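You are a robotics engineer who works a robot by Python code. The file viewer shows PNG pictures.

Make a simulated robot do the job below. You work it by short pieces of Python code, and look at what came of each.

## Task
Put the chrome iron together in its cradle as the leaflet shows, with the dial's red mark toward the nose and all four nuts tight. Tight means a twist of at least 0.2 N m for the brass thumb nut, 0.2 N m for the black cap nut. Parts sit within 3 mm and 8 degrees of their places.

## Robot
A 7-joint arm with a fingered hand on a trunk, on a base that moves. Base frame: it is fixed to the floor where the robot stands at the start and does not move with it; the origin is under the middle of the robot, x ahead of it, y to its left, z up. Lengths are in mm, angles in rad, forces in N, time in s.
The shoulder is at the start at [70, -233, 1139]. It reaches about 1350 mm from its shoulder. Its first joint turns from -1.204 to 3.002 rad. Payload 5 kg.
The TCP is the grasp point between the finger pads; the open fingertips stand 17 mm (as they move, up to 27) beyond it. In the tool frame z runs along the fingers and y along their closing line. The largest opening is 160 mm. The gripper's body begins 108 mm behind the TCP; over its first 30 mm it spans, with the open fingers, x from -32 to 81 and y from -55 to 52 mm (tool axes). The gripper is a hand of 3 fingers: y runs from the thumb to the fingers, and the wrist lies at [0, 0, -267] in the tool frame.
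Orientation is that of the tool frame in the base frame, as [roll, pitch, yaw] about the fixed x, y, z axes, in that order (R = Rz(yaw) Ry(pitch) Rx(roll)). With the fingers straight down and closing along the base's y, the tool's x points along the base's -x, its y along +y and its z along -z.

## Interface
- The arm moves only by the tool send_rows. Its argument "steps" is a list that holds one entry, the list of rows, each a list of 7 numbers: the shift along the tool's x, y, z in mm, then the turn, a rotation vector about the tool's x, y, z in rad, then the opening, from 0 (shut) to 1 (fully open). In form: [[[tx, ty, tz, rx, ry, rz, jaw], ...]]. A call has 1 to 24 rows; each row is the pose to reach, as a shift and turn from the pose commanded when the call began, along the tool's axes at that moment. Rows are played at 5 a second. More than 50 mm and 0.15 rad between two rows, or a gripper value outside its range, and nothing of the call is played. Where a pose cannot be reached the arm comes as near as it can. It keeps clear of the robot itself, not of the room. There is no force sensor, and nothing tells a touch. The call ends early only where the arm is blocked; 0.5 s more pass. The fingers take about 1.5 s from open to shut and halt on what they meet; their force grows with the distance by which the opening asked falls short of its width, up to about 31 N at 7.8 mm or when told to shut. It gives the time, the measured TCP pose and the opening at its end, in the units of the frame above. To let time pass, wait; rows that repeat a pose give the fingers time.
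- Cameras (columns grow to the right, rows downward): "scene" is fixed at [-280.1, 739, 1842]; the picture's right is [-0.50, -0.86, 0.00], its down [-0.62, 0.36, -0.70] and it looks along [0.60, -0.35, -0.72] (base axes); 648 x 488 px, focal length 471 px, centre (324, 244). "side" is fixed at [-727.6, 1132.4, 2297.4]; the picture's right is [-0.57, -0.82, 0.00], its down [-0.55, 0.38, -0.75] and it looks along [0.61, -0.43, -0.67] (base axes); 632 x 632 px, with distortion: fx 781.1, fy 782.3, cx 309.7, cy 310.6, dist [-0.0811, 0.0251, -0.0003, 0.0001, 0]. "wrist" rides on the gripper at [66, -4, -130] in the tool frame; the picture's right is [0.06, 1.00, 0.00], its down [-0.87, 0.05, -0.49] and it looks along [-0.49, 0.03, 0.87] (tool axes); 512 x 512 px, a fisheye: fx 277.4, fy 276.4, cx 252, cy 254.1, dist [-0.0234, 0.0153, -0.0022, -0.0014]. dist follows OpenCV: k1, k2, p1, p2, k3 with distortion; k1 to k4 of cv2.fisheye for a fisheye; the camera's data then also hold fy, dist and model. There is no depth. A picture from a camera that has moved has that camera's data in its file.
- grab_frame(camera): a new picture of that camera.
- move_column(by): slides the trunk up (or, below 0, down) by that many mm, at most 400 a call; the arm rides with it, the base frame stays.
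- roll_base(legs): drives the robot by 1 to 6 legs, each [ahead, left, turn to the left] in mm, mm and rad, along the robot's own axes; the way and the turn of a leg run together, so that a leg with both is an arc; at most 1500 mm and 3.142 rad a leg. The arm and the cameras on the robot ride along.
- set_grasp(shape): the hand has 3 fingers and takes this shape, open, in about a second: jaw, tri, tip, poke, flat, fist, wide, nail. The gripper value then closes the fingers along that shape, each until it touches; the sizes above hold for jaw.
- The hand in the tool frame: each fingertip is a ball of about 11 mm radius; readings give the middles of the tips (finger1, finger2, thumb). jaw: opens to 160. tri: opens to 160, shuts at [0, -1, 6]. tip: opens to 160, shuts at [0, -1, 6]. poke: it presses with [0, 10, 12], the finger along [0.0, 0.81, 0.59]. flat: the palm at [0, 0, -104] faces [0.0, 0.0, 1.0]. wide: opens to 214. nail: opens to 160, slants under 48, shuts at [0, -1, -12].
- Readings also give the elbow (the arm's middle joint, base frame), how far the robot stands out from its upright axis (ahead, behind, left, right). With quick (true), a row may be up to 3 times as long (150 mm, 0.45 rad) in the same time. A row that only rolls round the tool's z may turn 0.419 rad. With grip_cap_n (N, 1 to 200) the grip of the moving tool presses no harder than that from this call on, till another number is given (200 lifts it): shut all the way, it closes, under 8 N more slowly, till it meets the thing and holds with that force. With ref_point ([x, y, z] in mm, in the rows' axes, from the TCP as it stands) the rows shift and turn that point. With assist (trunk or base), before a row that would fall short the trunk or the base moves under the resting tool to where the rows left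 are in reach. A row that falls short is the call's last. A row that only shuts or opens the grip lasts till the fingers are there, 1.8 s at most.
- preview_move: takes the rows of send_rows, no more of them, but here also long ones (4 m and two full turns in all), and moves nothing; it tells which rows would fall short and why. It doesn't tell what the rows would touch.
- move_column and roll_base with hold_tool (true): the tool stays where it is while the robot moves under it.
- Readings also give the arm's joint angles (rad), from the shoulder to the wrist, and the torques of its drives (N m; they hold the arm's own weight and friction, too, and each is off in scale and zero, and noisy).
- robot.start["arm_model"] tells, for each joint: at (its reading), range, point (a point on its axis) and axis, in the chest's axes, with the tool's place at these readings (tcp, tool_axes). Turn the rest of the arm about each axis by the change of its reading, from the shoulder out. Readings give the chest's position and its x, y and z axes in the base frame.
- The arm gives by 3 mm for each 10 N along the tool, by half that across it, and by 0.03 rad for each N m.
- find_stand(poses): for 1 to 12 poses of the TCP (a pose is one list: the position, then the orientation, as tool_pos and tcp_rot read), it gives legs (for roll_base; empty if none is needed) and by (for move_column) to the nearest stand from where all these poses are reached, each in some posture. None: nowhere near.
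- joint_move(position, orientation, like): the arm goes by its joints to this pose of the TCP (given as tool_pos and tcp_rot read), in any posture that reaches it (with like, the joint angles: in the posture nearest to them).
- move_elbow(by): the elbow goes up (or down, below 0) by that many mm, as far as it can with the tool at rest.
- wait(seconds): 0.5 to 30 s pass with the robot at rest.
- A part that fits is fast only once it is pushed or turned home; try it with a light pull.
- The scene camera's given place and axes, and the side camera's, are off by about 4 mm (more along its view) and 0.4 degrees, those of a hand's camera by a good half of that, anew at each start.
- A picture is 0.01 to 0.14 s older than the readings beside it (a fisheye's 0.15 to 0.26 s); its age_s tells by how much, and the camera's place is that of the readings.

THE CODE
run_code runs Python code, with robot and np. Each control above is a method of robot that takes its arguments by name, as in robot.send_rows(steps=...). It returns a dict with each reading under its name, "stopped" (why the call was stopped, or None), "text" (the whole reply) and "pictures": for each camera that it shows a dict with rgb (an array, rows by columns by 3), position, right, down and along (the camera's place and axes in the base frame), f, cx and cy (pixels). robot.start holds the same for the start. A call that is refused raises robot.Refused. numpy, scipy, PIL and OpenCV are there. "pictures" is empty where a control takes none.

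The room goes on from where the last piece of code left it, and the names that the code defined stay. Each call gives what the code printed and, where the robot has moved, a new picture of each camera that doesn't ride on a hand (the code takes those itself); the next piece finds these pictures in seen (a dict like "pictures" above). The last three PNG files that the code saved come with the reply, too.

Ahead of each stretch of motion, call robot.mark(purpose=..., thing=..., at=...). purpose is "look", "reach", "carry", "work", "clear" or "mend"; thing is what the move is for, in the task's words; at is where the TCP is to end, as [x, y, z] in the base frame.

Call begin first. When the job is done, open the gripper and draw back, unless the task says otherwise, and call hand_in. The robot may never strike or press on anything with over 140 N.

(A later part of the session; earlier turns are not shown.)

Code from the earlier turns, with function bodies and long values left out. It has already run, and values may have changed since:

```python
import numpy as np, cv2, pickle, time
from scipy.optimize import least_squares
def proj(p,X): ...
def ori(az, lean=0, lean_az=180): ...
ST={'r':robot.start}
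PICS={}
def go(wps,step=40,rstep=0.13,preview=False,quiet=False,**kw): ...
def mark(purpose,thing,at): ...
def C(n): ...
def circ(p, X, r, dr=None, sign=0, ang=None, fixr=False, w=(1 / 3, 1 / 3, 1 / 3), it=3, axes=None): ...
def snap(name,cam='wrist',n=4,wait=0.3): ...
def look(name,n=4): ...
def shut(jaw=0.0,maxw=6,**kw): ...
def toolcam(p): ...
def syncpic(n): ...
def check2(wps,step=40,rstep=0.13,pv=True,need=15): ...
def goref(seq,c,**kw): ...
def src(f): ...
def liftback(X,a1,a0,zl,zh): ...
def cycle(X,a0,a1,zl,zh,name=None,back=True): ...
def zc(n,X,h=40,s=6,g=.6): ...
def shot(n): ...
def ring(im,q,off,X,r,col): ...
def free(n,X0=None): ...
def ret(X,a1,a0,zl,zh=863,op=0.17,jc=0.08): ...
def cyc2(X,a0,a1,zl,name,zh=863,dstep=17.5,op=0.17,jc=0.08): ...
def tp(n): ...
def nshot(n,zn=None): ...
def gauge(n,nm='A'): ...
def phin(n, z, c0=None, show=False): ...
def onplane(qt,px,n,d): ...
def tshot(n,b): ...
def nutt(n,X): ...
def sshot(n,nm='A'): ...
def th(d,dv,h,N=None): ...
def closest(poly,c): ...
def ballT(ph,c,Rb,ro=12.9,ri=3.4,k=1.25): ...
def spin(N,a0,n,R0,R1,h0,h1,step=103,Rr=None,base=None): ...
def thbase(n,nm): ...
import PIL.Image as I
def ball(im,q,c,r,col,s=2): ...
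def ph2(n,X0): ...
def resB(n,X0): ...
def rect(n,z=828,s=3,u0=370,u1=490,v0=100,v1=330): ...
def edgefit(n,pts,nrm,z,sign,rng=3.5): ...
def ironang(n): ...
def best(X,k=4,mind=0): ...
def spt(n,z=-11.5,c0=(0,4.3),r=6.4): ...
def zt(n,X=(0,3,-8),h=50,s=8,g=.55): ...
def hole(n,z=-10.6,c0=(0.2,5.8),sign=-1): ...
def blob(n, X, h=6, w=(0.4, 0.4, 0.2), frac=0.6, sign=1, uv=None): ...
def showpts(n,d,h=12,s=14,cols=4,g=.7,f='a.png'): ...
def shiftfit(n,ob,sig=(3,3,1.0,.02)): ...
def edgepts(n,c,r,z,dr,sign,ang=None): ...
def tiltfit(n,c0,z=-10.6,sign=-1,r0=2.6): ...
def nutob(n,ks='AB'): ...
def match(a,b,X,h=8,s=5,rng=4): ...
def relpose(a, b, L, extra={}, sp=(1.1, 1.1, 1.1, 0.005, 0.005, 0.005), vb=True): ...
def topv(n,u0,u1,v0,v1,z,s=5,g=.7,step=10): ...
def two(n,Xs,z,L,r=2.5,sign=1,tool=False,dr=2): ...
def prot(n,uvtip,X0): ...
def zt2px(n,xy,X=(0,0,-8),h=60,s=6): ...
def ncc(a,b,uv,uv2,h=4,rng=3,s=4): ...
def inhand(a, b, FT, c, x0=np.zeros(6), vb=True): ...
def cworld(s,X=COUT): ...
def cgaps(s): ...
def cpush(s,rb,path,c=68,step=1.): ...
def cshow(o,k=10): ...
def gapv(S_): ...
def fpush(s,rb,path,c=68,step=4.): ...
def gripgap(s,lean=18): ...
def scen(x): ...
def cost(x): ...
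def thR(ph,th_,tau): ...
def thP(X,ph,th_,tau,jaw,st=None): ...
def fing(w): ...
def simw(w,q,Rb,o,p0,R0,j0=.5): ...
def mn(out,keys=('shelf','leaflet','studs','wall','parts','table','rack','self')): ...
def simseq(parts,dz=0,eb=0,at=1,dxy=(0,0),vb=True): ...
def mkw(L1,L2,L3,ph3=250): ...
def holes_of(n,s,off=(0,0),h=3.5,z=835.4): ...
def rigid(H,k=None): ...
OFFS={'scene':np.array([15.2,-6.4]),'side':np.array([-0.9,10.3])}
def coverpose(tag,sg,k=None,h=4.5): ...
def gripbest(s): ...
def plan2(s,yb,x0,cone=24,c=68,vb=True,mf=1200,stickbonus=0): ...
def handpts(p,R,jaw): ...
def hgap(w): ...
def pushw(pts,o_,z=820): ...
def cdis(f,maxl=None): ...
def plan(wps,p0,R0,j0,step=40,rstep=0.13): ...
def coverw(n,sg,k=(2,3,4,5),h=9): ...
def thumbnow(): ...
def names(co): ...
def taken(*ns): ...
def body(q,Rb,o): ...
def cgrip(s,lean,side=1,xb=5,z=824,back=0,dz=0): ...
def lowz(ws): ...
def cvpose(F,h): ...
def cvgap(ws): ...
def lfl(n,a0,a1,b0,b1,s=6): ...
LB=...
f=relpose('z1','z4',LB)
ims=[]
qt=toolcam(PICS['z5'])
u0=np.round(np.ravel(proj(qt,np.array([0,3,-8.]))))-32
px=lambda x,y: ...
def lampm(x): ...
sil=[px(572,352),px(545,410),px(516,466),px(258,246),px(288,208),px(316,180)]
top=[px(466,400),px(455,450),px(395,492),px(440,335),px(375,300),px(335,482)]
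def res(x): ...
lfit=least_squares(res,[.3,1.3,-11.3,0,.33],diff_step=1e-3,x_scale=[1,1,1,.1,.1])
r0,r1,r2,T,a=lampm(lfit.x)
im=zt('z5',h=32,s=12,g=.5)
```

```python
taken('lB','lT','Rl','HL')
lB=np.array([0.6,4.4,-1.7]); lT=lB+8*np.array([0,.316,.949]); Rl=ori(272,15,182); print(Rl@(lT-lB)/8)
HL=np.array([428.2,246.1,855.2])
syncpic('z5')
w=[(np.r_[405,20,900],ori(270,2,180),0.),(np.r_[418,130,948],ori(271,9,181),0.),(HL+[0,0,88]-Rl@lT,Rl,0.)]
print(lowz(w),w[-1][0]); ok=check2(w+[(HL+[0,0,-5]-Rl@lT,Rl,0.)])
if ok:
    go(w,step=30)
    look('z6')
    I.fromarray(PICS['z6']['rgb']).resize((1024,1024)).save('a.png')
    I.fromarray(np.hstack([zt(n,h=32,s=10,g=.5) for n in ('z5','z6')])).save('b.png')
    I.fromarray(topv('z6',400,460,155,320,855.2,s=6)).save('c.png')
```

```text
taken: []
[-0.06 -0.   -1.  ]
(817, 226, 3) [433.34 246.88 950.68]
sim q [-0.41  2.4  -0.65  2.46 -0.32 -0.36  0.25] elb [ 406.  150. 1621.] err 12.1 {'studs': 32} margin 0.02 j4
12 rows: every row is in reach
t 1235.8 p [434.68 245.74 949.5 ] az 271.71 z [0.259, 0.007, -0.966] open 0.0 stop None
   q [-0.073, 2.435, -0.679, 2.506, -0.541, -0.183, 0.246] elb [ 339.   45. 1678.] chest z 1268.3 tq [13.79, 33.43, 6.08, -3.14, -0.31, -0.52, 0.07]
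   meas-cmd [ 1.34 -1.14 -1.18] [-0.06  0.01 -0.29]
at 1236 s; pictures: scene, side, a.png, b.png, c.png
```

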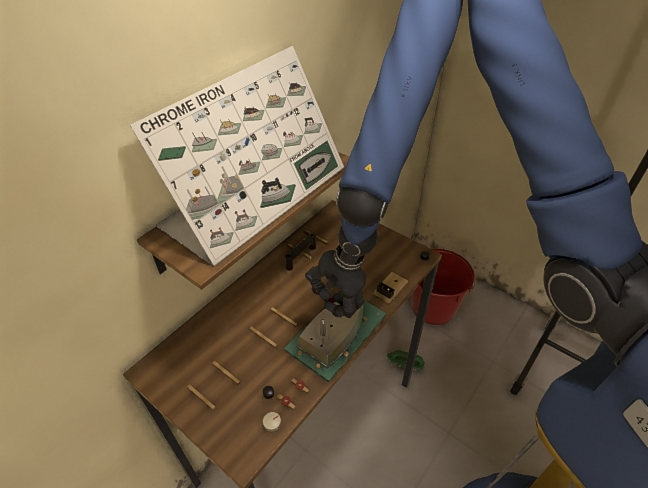

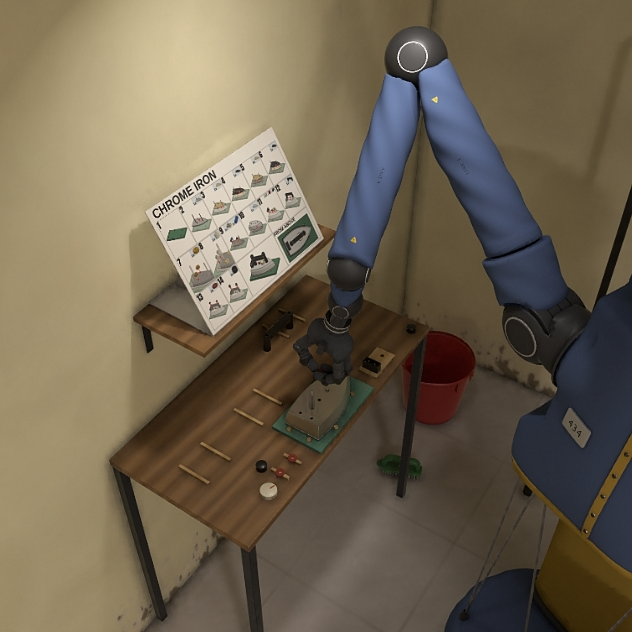

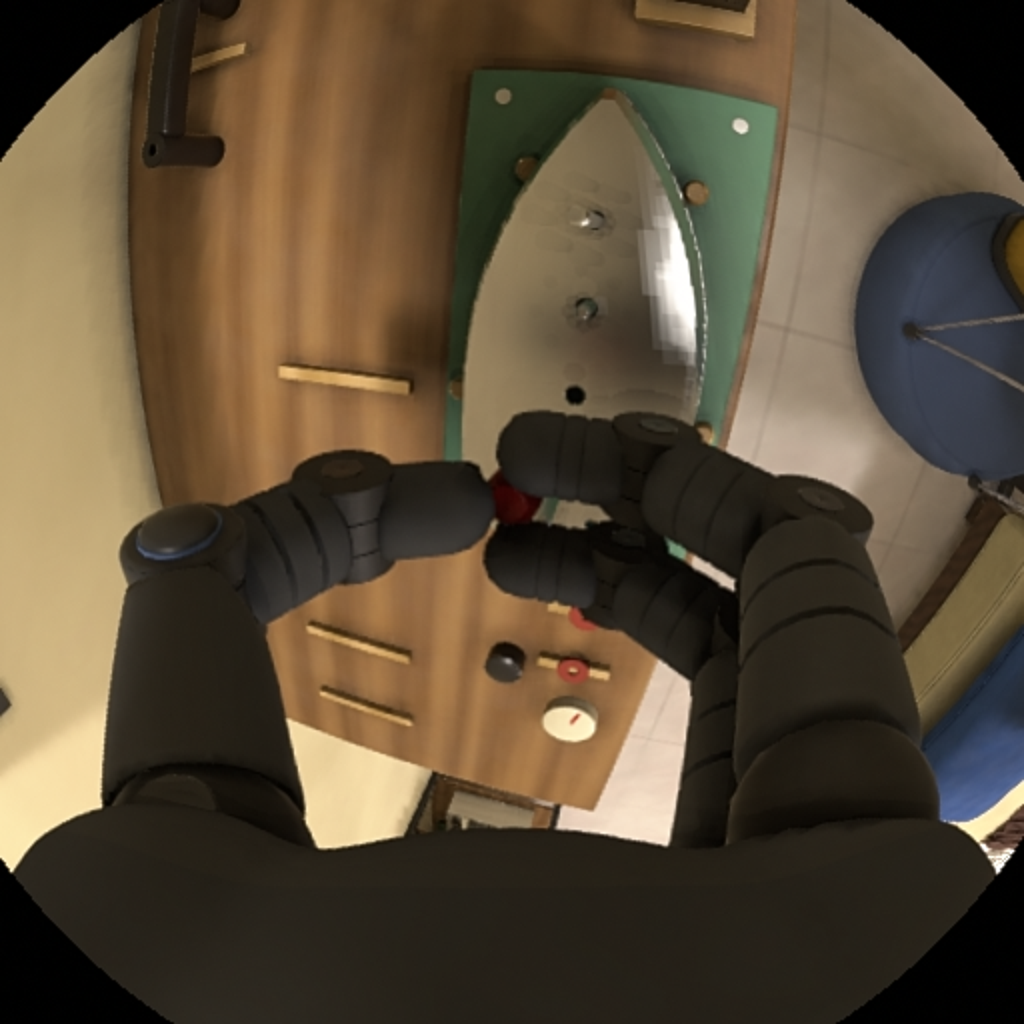

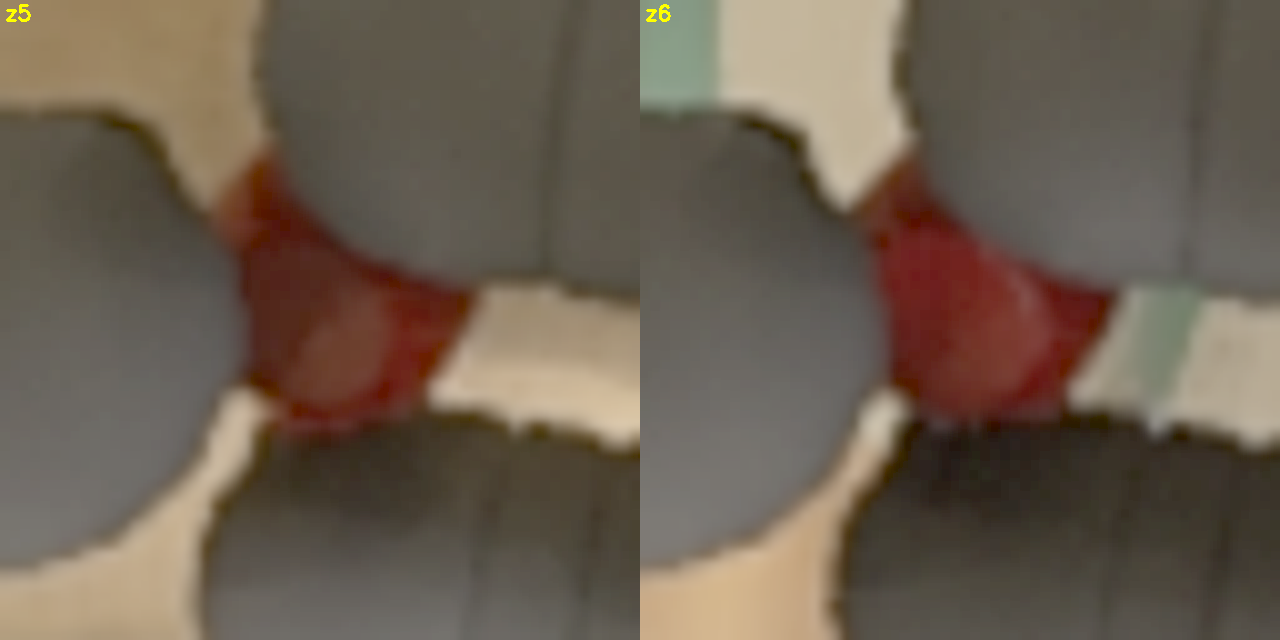

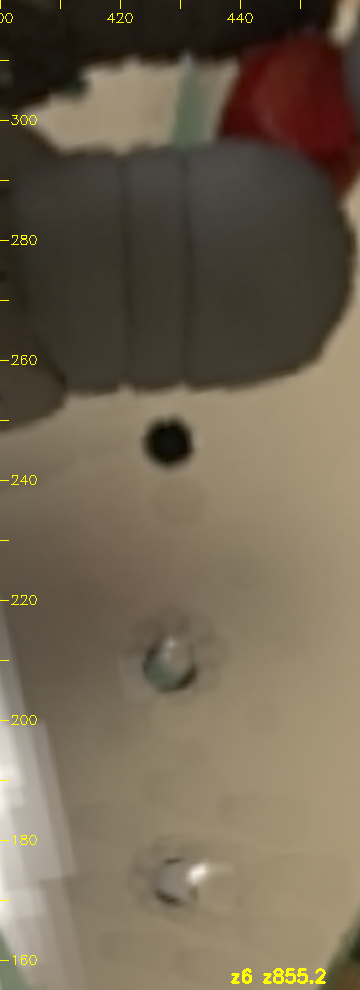

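```python
H_,r_,e_=circ(C('z6'),[428.2,246.3,855.2],4.2,dr=2,sign=1,it=6); print(H_,r_,e_); HL=np.array(H_)
syncpic('z6')
go([(HL+[0,0,20]-Rl@lT,Rl,0.,25),(HL+[0,0,4.5]-Rl@lT,Rl,0.,8)])
look('z7')
LC=[(388.9,151.6,815,7),(465.3,152,814.4,7),(372.2,114,810,6),(482,113.7,810,6),(428.5,209.5,856,7),(357,99,810,6),(499,99,810,6),(524,273,805,7),(614,273,805,8),(397,495,814,22),(451,458,812,16),(393.4,430.5,807,12),(490,267,815,6),(365,267,815,6),(524,485,805,10),(614,485,805,10)]
f=relpose('z6','z7',LC); p,R=tp('z7'); print('hole - tip (world axes)',(R@(f(HL)-lT)).round(2))
I.fromarray(PICS['z7']['rgb']).resize((1024,1024)).save('a.png')
I.fromarray(np.hstack([zt(n,h=32,s=10,g=.5) for n in ('z6','z7')])).save('b.png')
```

```text
[427.99 246.28 855.2 ] 4.070830642864205 0.09664821463142848
t 1237.8 p [433.28 248.21 868.3 ] az 272.28 z [0.256, 0.01, -0.966] open 0.0 stop None
   q [-0.157, 2.225, -0.642, 2.47, -0.625, -0.349, 0.23] elb [ 419.   35. 1585.] chest z 1267.7 tq [15.61, 36.69, 7.24, -0.67, -0.14, -0.58, 0.08]
   meas-cmd [0.14 1.15 1.12] [-0.    0.13  0.28]
dp [ 0.5  -0.64 -0.26] [ 0.1   0.24 -0.14] res [[-0.2, 0.2], [-0.2, -0.1], [-0.1, 0.1], [0.1, -0.4], [0.3, 0.4], [-0.3, -0.3], [0.2, 0.2], [-0.1, -0.2], [-0.4, 0.5], [0.0, -0.5], [0.3, 0.4], [0.3, -0.2]] [0.89, 0.97, 0.98, 0.84, 0.95, 0.96, 0.94, 0.95, 0.97, 0.96, 0.93, 0.97]
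hole - tip (world axes) [ 0.35 -0.34 -5.68]
at 1238 s; pictures: scene, side, a.png, b.png
```

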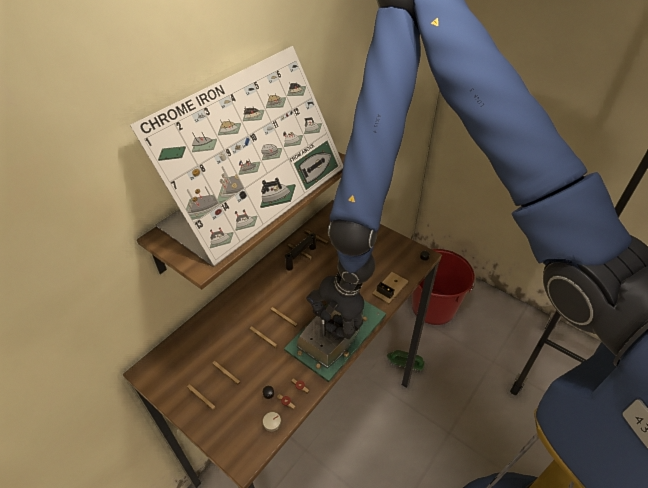

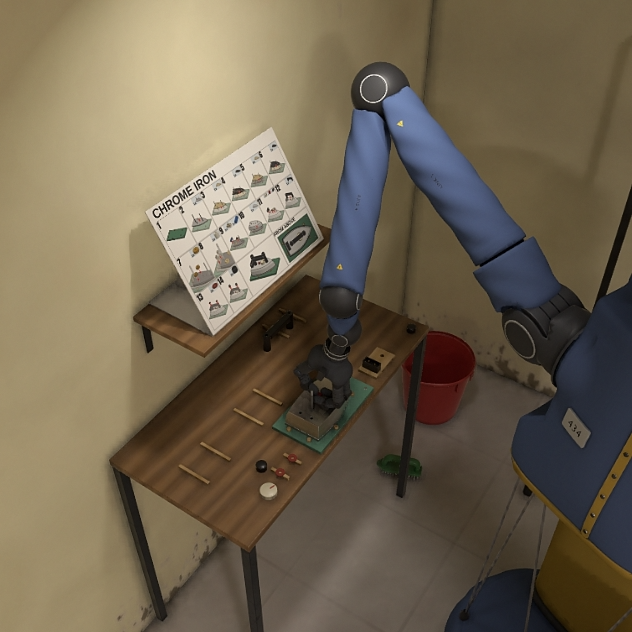

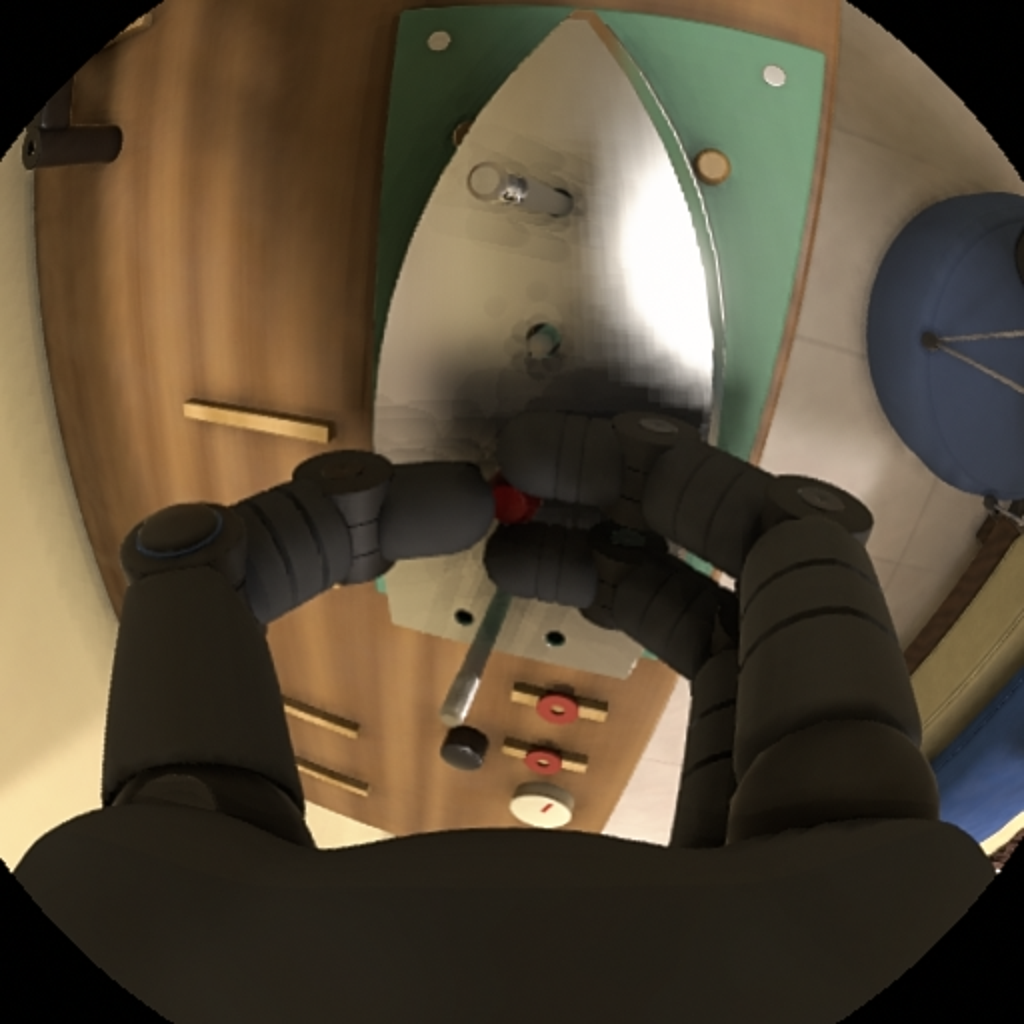

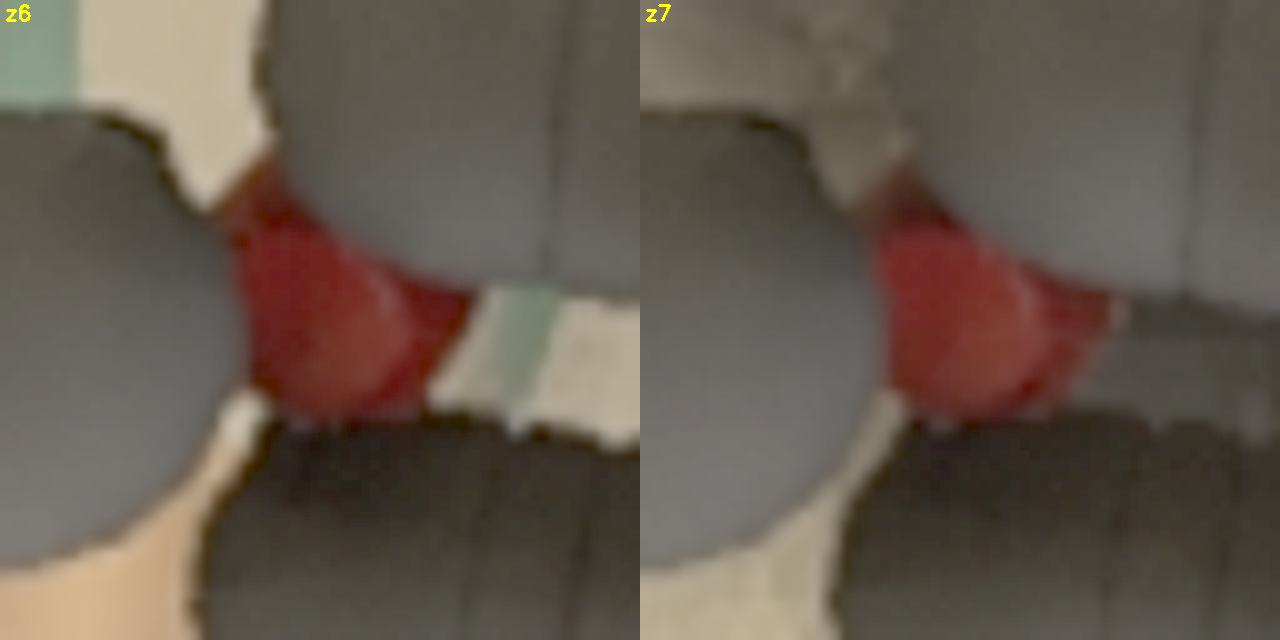

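```python
go([(ST['cp']+[.3,-.3,-8],Rl,0.,2.7)])
look('z8')
f=relpose('z6','z8',LC,vb=False); p,R=tp('z8'); print('hole - tip (world axes)',(R@(f(HL)-lT)).round(2))
I.fromarray(np.hstack([zt(n,h=32,s=10,g=.4) for n in ('z7','z8')])).save('b.png')
```

```text
t 1239.3 p [433.48 247.06 860.5 ] az 272.17 z [0.253, 0.011, -0.968] open 0.0 stop None
   q [-0.168, 2.21, -0.641, 2.463, -0.627, -0.358, 0.225] elb [ 419.   31. 1576.] chest z 1267.7 tq [14.67, 36.16, 6.66, -1.6, -0.36, -0.52, 0.06]
   meas-cmd [0.04 0.3  1.32] [0.04 0.36 0.17]
hole - tip (world axes) [-0.31  0.48  2.27]
at 1240 s; pictures: scene, side, b.png
```

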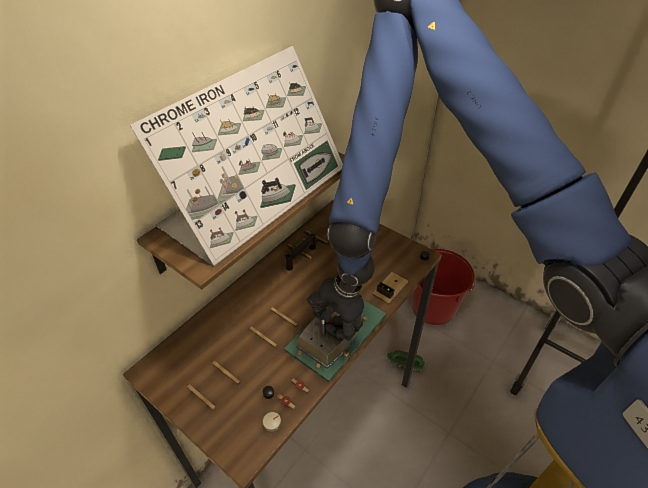

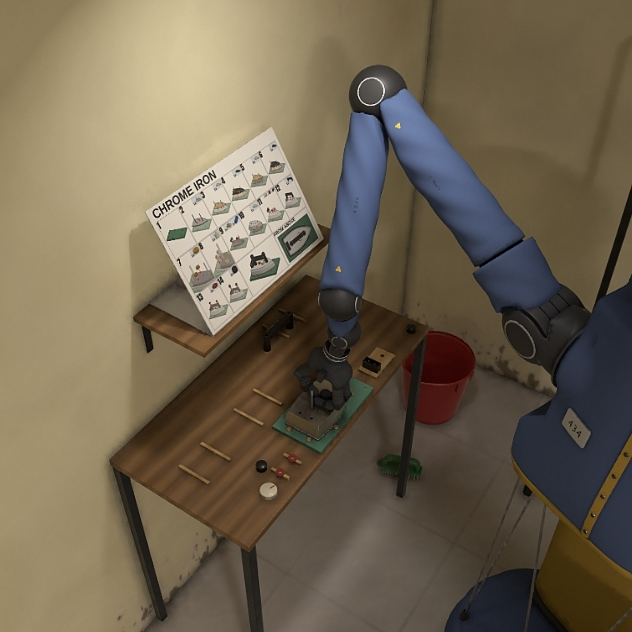

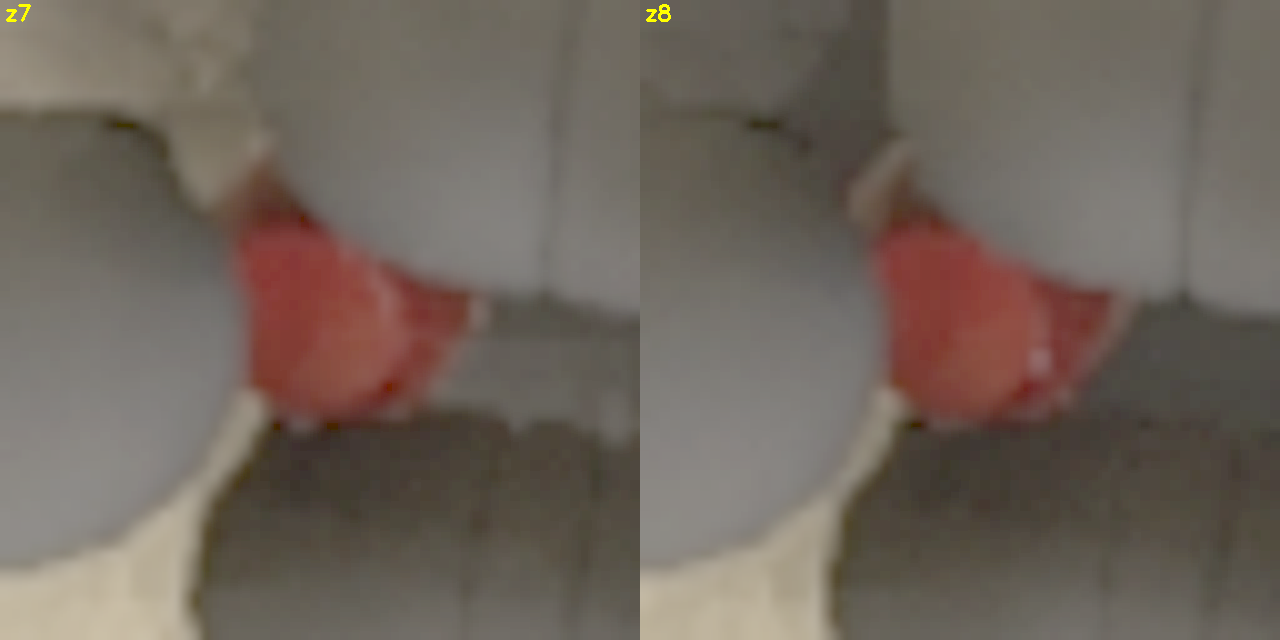

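```python
go([(ST['cp']+[0,.3,-3],Rl,0.)],quiet=True)
go([(ST['cp'],Rl,0.07)],grip_cap_n=200)
look('z9'); print(ST['r']['fingertips'])
f=relpose('z6','z9',LC,vb=False); p,R=tp('z9'); print('hole - tip (world axes)',(R@(f(HL)-lT)).round(2))
im=zt('z9',h=32,s=10,g=.4); qt=toolcam(PICS['z9']); u0=np.round(np.ravel(proj(qt,np.array([0,3,-8.]))))-32
t=np.linspace(0,2*np.pi,60); r_=np.array([np.ravel(proj(qt,f(HL+[4.75*np.cos(k),4.75*np.sin(k),9.7]))) for k in t]); cv2.polylines(im,[((r_-u0+.5)*10-.5).astype(np.int32)],True,(0,255,0),1)
I.fromarray(np.hstack([zt('z8',h=32,s=10,g=.4),im])).save('b.png')
```

```text
t 1241.9 p [434.67 247.35 861.7 ] az 272.34 z [0.242, 0.012, -0.97] open 13.1 stop None
   q [-0.162, 2.21, -0.644, 2.456, -0.623, -0.339, 0.218] elb [ 421.   31. 1580.] chest z 1267.1 tq [12.23, 32.6, 5.35, 1.51, 0.24, 0.59, 0.17]
   meas-cmd [1.23 0.29 5.52] [0.08 0.99 0.34]
[[15.2, 16.9, -11.0], [-14.5, 17.5, -12.7], [0.0, -17.5, -13.3]]
hole - tip (world axes) [-0.26 -0.21  1.77]
at 1243 s; pictures: scene, side, b.png
```

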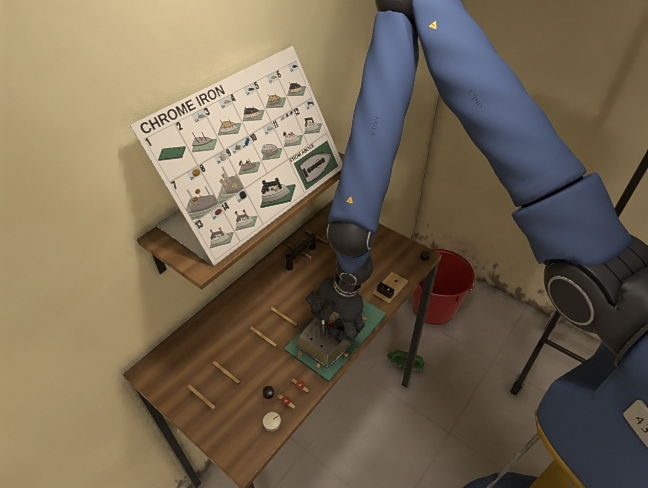

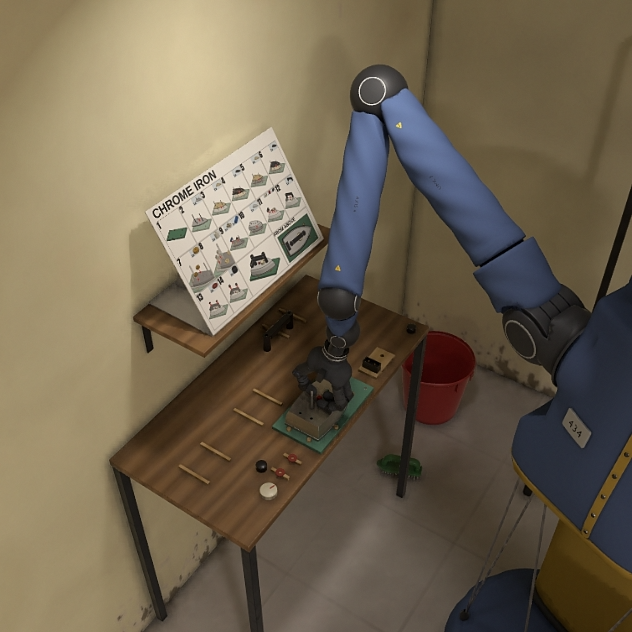

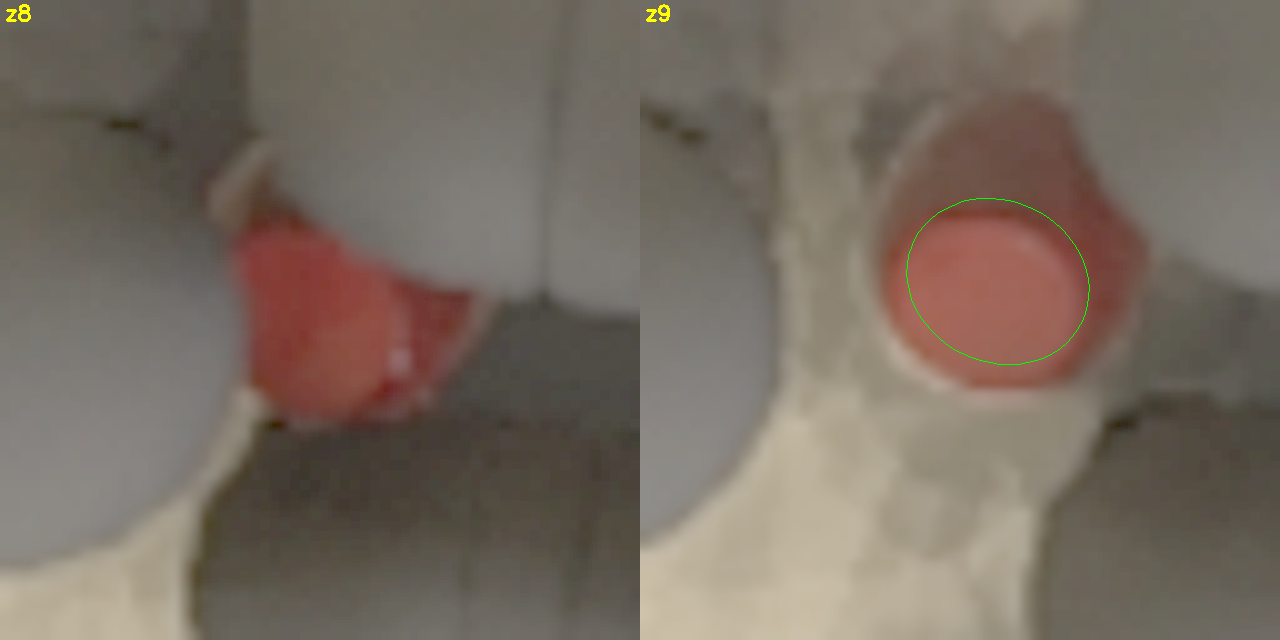

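```python
mark('clear','red lamp',[434,247,940])
c0=ST['cp'].copy()
go([(c0+[0,0,12],Rl,0.09,8),(c0+[0,-1,50],ori(271,11,181),0.2,25),(c0+[-2,-4,88],ori(270,6,180),0.3,25)],quiet=True)
look('z10')
f=relpose('z6','z10',LC); p,R=tp('z10'); Hn=p+R@f(HL)
ims=[]
for n,ff in (('z10',f),):
    im=topv(n,Hn[0]-14,Hn[0]+14,Hn[1]-14,Hn[1]+14,Hn[2]+9.7,s=20,step=4)[:560,:560].copy(); cv2.circle(im,(280,280),95,(0,255,0),1); ims.append(im)
I.fromarray(ims[0]).save('b.png'); I.fromarray(PICS['z10']['rgb']).resize((1024,1024)).save('a.png')
I.fromarray(np.hstack([topv('z1',365,430,20,65,z,s=8,step=5,g=.45) for z in (809.3,833)])).save('c.png')
```

```text
dp [ 0.03 -0.74  0.7 ] [-0.07 -0.11 -0.09] res [[-0.2, 0.3], [-2.4, -0.8], [0.0, 0.1], [-0.0, 0.1], [0.6, -1.2], [0.6, 0.4], [0.1, 0.2], [-0.3, -0.2], [-0.0, -0.2], [0.2, -0.0], [0.3, -0.0], [0.3, 0.1], [-1.7, 1.6], [0.1, -0.1], [-0.1, -0.3]] [0.8, 0.94, 0.99, 0.99, 0.66, 0.97, 0.97, 0.92, 0.98, 0.99, 0.98, 0.97, 0.96, 0.93, 0.98]
at 1245 s; pictures: scene, side, b.png, a.png, c.png
```

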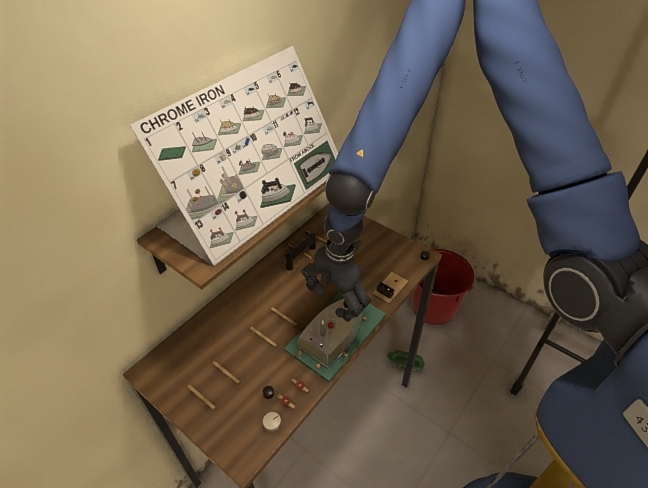

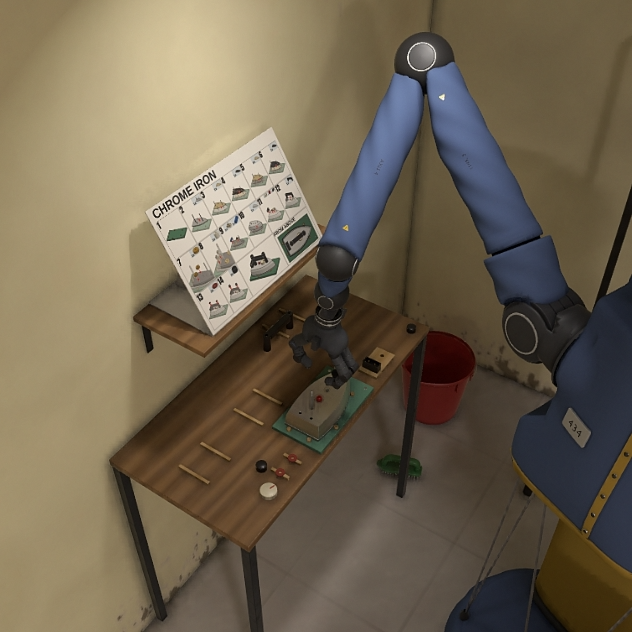

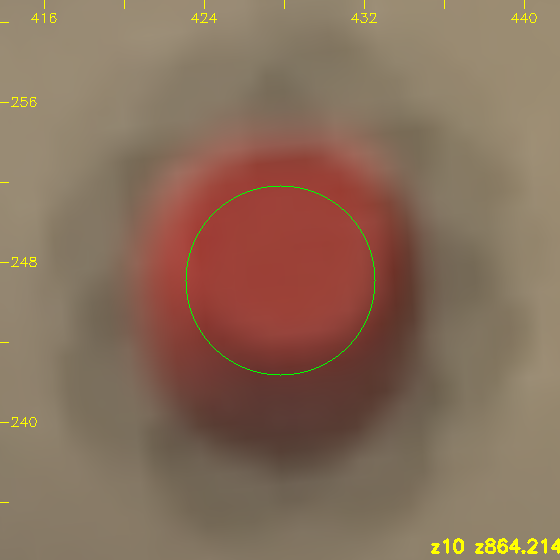

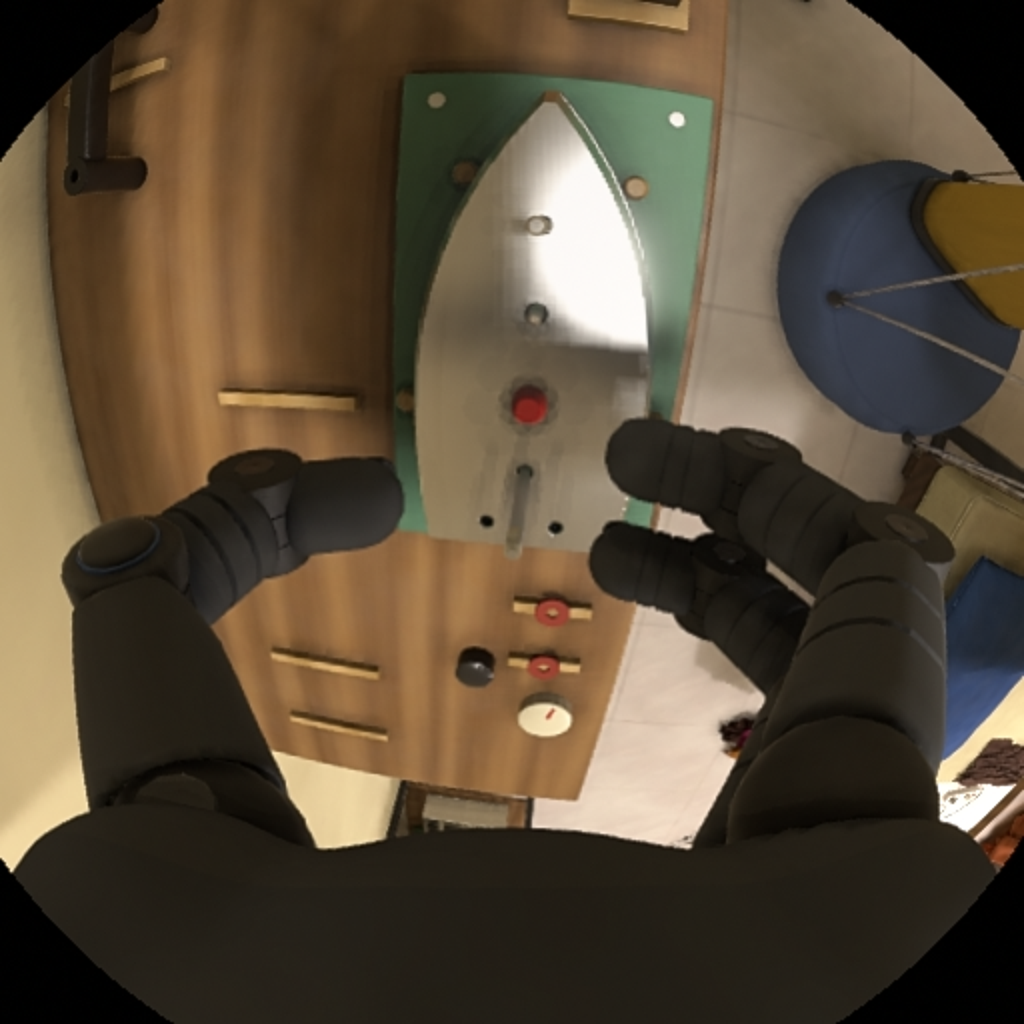

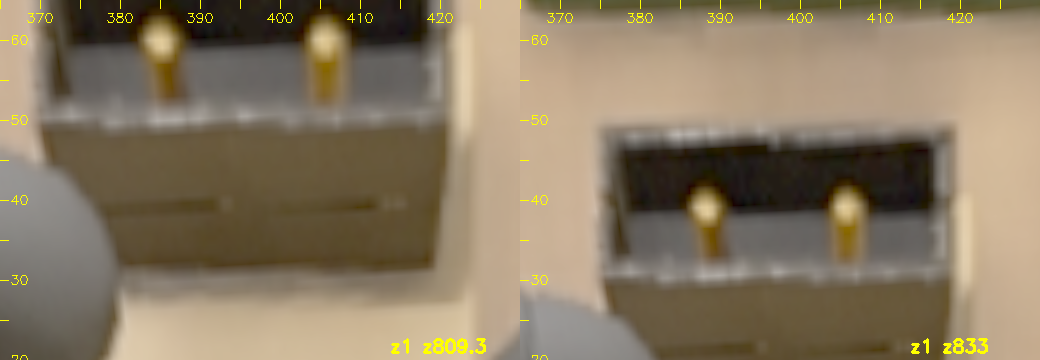

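```python
syncpic('z10'); Rv=ori(270)
mark('reach','black socket',[397.5,40.8,813])
w=[(np.r_[412,120,938],ori(270,2,180),.35),(np.r_[398,45,895],Rv,.37),(np.r_[397.5,40.8,850],Rv,.37,25)]
if check2(w+[(np.r_[397.5,40.8,813],Rv,.37)],pv=False):
    go(w)
    look('z11'); print(ST['r']['fingertips'])
    I.fromarray(PICS['z11']['rgb']).resize((1024,1024)).save('a.png')
    I.fromarray(np.hstack([topv('z11',365,430,20,65,z,s=10,step=5,g=.45) for z in (809.3,831.5)])).save('c.png')
```

```text
sim q [ 0.3   2.23 -1.43  2.37 -0.41 -0.11 -0.28] elb [ 364. -128. 1563.] err 0.0 {'parts': 64} margin 0.06 j4
t 1248.3 p [398.52  42.46 849.6 ] az 270.45 z [0.003, -0.006, -1.0] open 58.7 stop None
   q [0.304, 2.297, -1.388, 2.4, -0.443, -0.059, -0.265] elb [ 335. -126. 1602.] chest z 1268.1 tq [-1.89, 38.22, 6.49, -1.38, -0.09, -0.05, 0.15]
   meas-cmd [ 1.02  1.66 -0.4 ] [-0.34 -0.15  0.45]
[[14.2, 39.6, -2.7], [-14.7, 39.8, -3.2], [0.1, -42.3, -4.4]]
at 1249 s; pictures: scene, side, a.png, c.png
```

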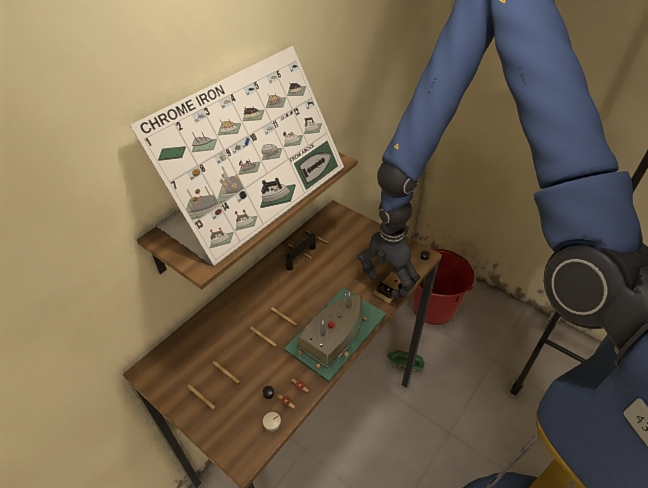

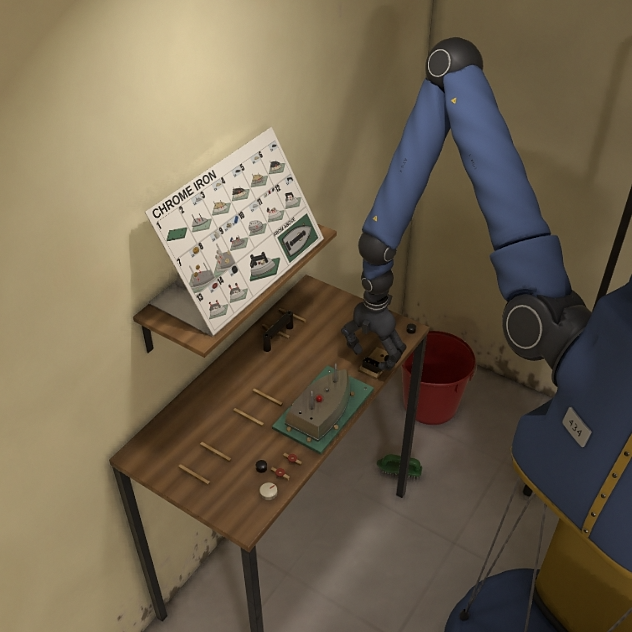

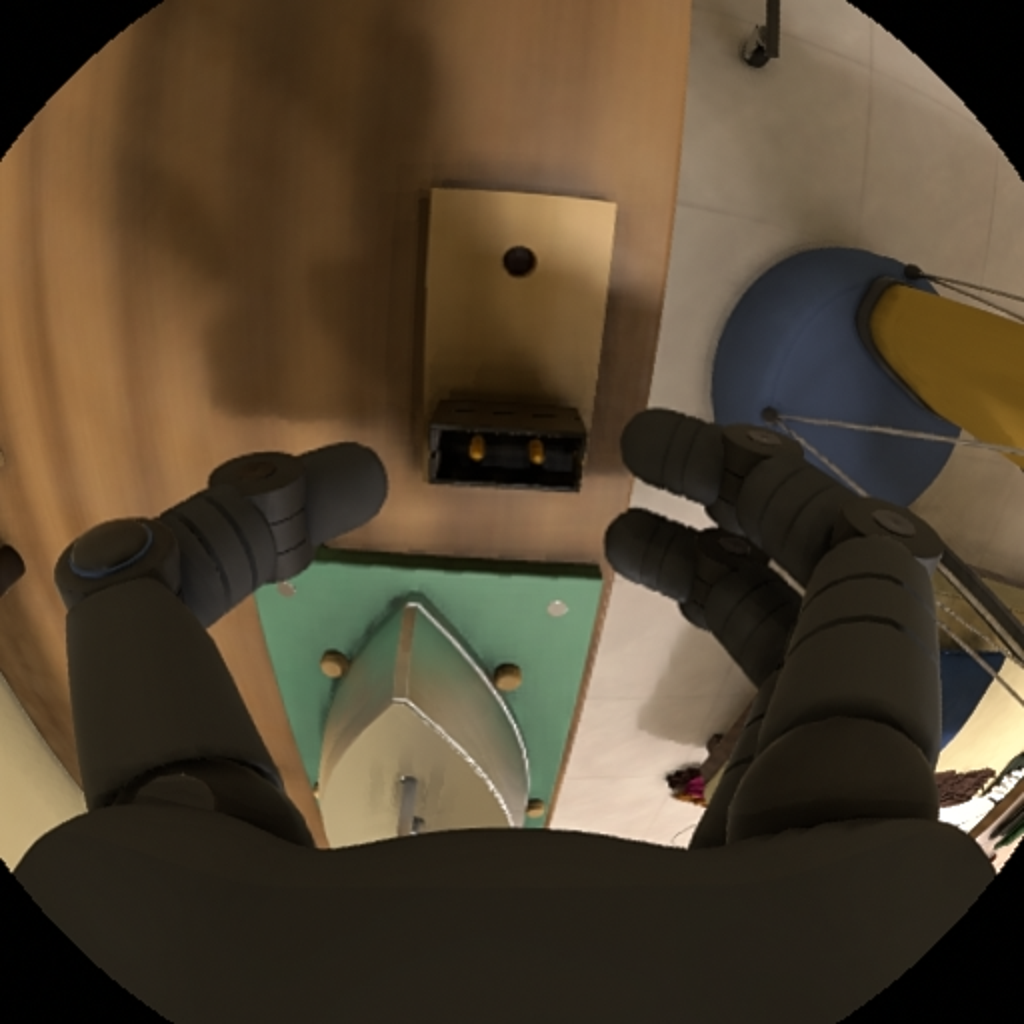

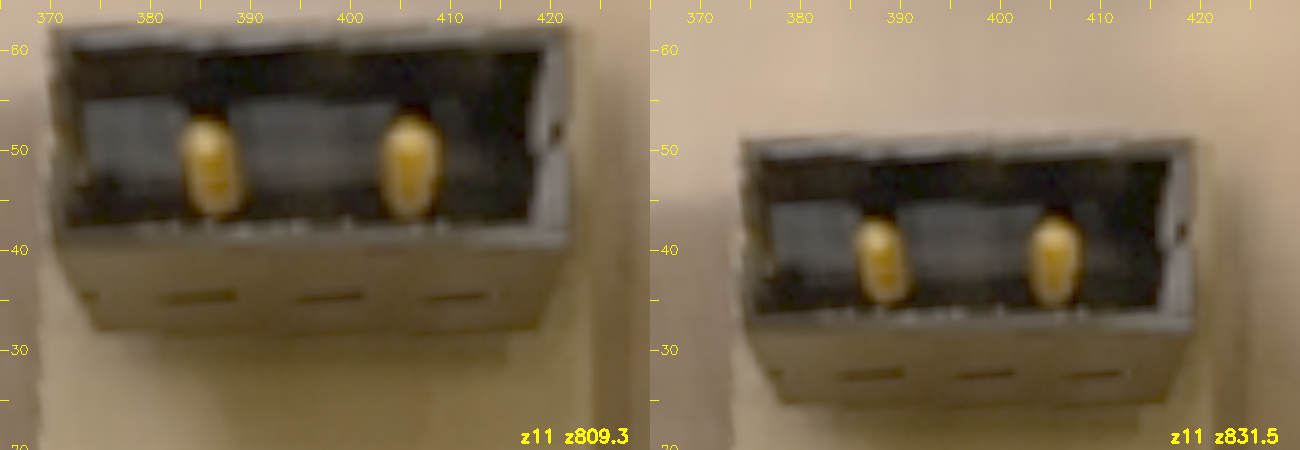

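```python
syncpic('z11'); SK=np.array([396.7,41.6,809.3]); Rv=ori(270.2)
go([(np.r_[SK[:2],830],Rv,.355,12),(np.r_[SK[:2],818],Rv,.335,6),(np.r_[SK[:2],813.5],Rv,.305,2.5)],quiet=True)
look('z12'); print(ST['r']['fingertips'])
LB2=[(369,-34,809.4,6),(425,-34,809.4,6),(397,-14,809.3,8),(406,41,830,7),(388,41,830,7),(372.2,114,810,6),(482,113.7,810,6),(388.9,151.6,815,7),(465.3,152,814.4,7),(357,99,810,6)]
f=relpose('z11','z12',LB2); print(f(SK).round(2))
I.fromarray(zt('z12',h=80,s=6,g=.5)).save('a.png')
```

```text
[[14.6, 35.0, -11.2], [-14.7, 35.0, -10.7], [0.0, -36.4, -13.4]]
dp [-0.33 -0.21  0.34] [-0.2   0.56  0.06] res [[0.3, 0.1], [0.1, -0.1], [0.1, 0.2], [-1.1, 0.0], [-0.9, -0.1], [0.1, -0.1], [0.3, -0.3], [-0.0, 0.2], [0.3, 0.1]] [0.98, 0.95, 0.92, 0.82, 0.67, 0.94, 0.97, 0.97, 0.96]
[-0.11 -0.48  4.64]
at 1252 s; pictures: scene, side, a.png
```

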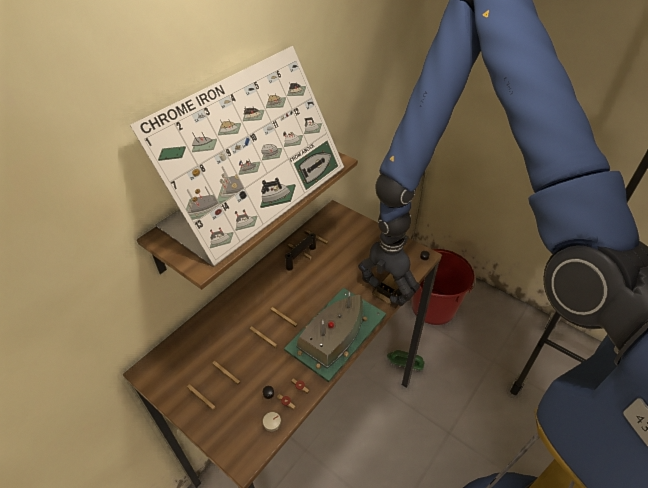

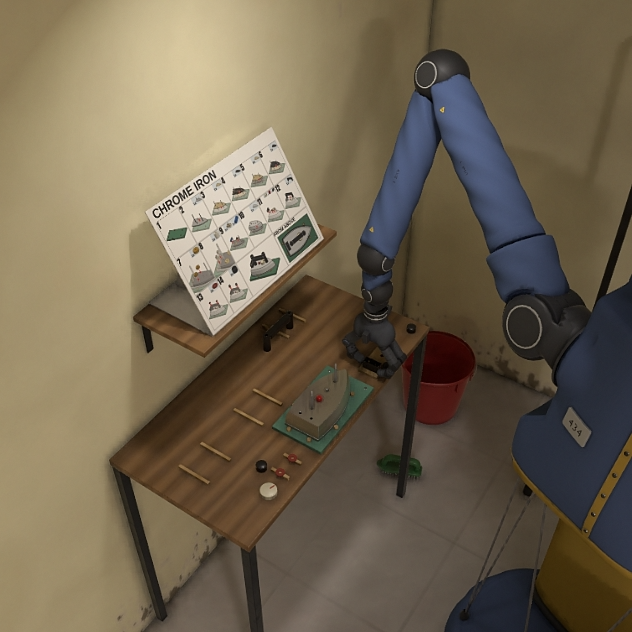

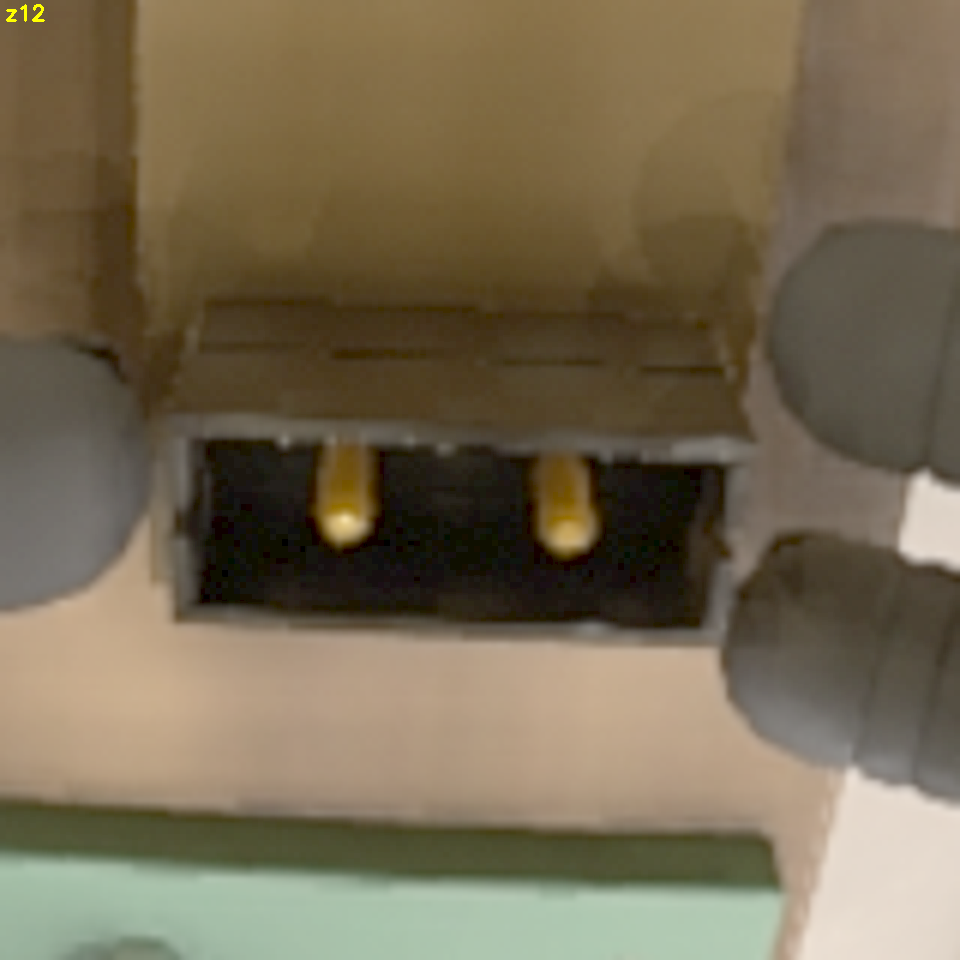

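```python
shut(0.15,grip_cap_n=8)
look('z13')
mark('carry','black socket',[428,307,860])
go([(ST['cp']+[0,0,20],ST['cR'],.15,5)])
look('z14'); print(ST['r']['fingertips'])
I.fromarray(np.hstack([zt(n,h=64,s=6,g=.5) for n in ('z13','z14')])).save('a.png')
```

```text
shut [40.7, 40.7] [[14.5, 30.6, -12.2], [-15.1, 30.8, -12.3], [0.0, -32.2, -13.7]] tq [-1.07, 38.55, 4.97, 0.88, -0.15, 0.36, 0.14]
t 1254.9 p [396.86  40.1  834.  ] az 270.05 z [-0.005, 0.003, -1.0] open 40.2 stop None
   q [0.304, 2.267, -1.412, 2.389, -0.426, -0.077, -0.271] elb [ 345. -125. 1587.] chest z 1268.1 tq [-1.71, 38.61, 5.78, -1.32, -0.03, -0.05, 0.13]
   meas-cmd [ 0.16 -1.5   0.5 ] [ 0.17  0.26 -0.15]
[[14.5, 30.6, -12.2], [-15.1, 30.8, -12.3], [0.0, -30.4, -13.1]]
at 1255 s; pictures: scene, side, a.png
```

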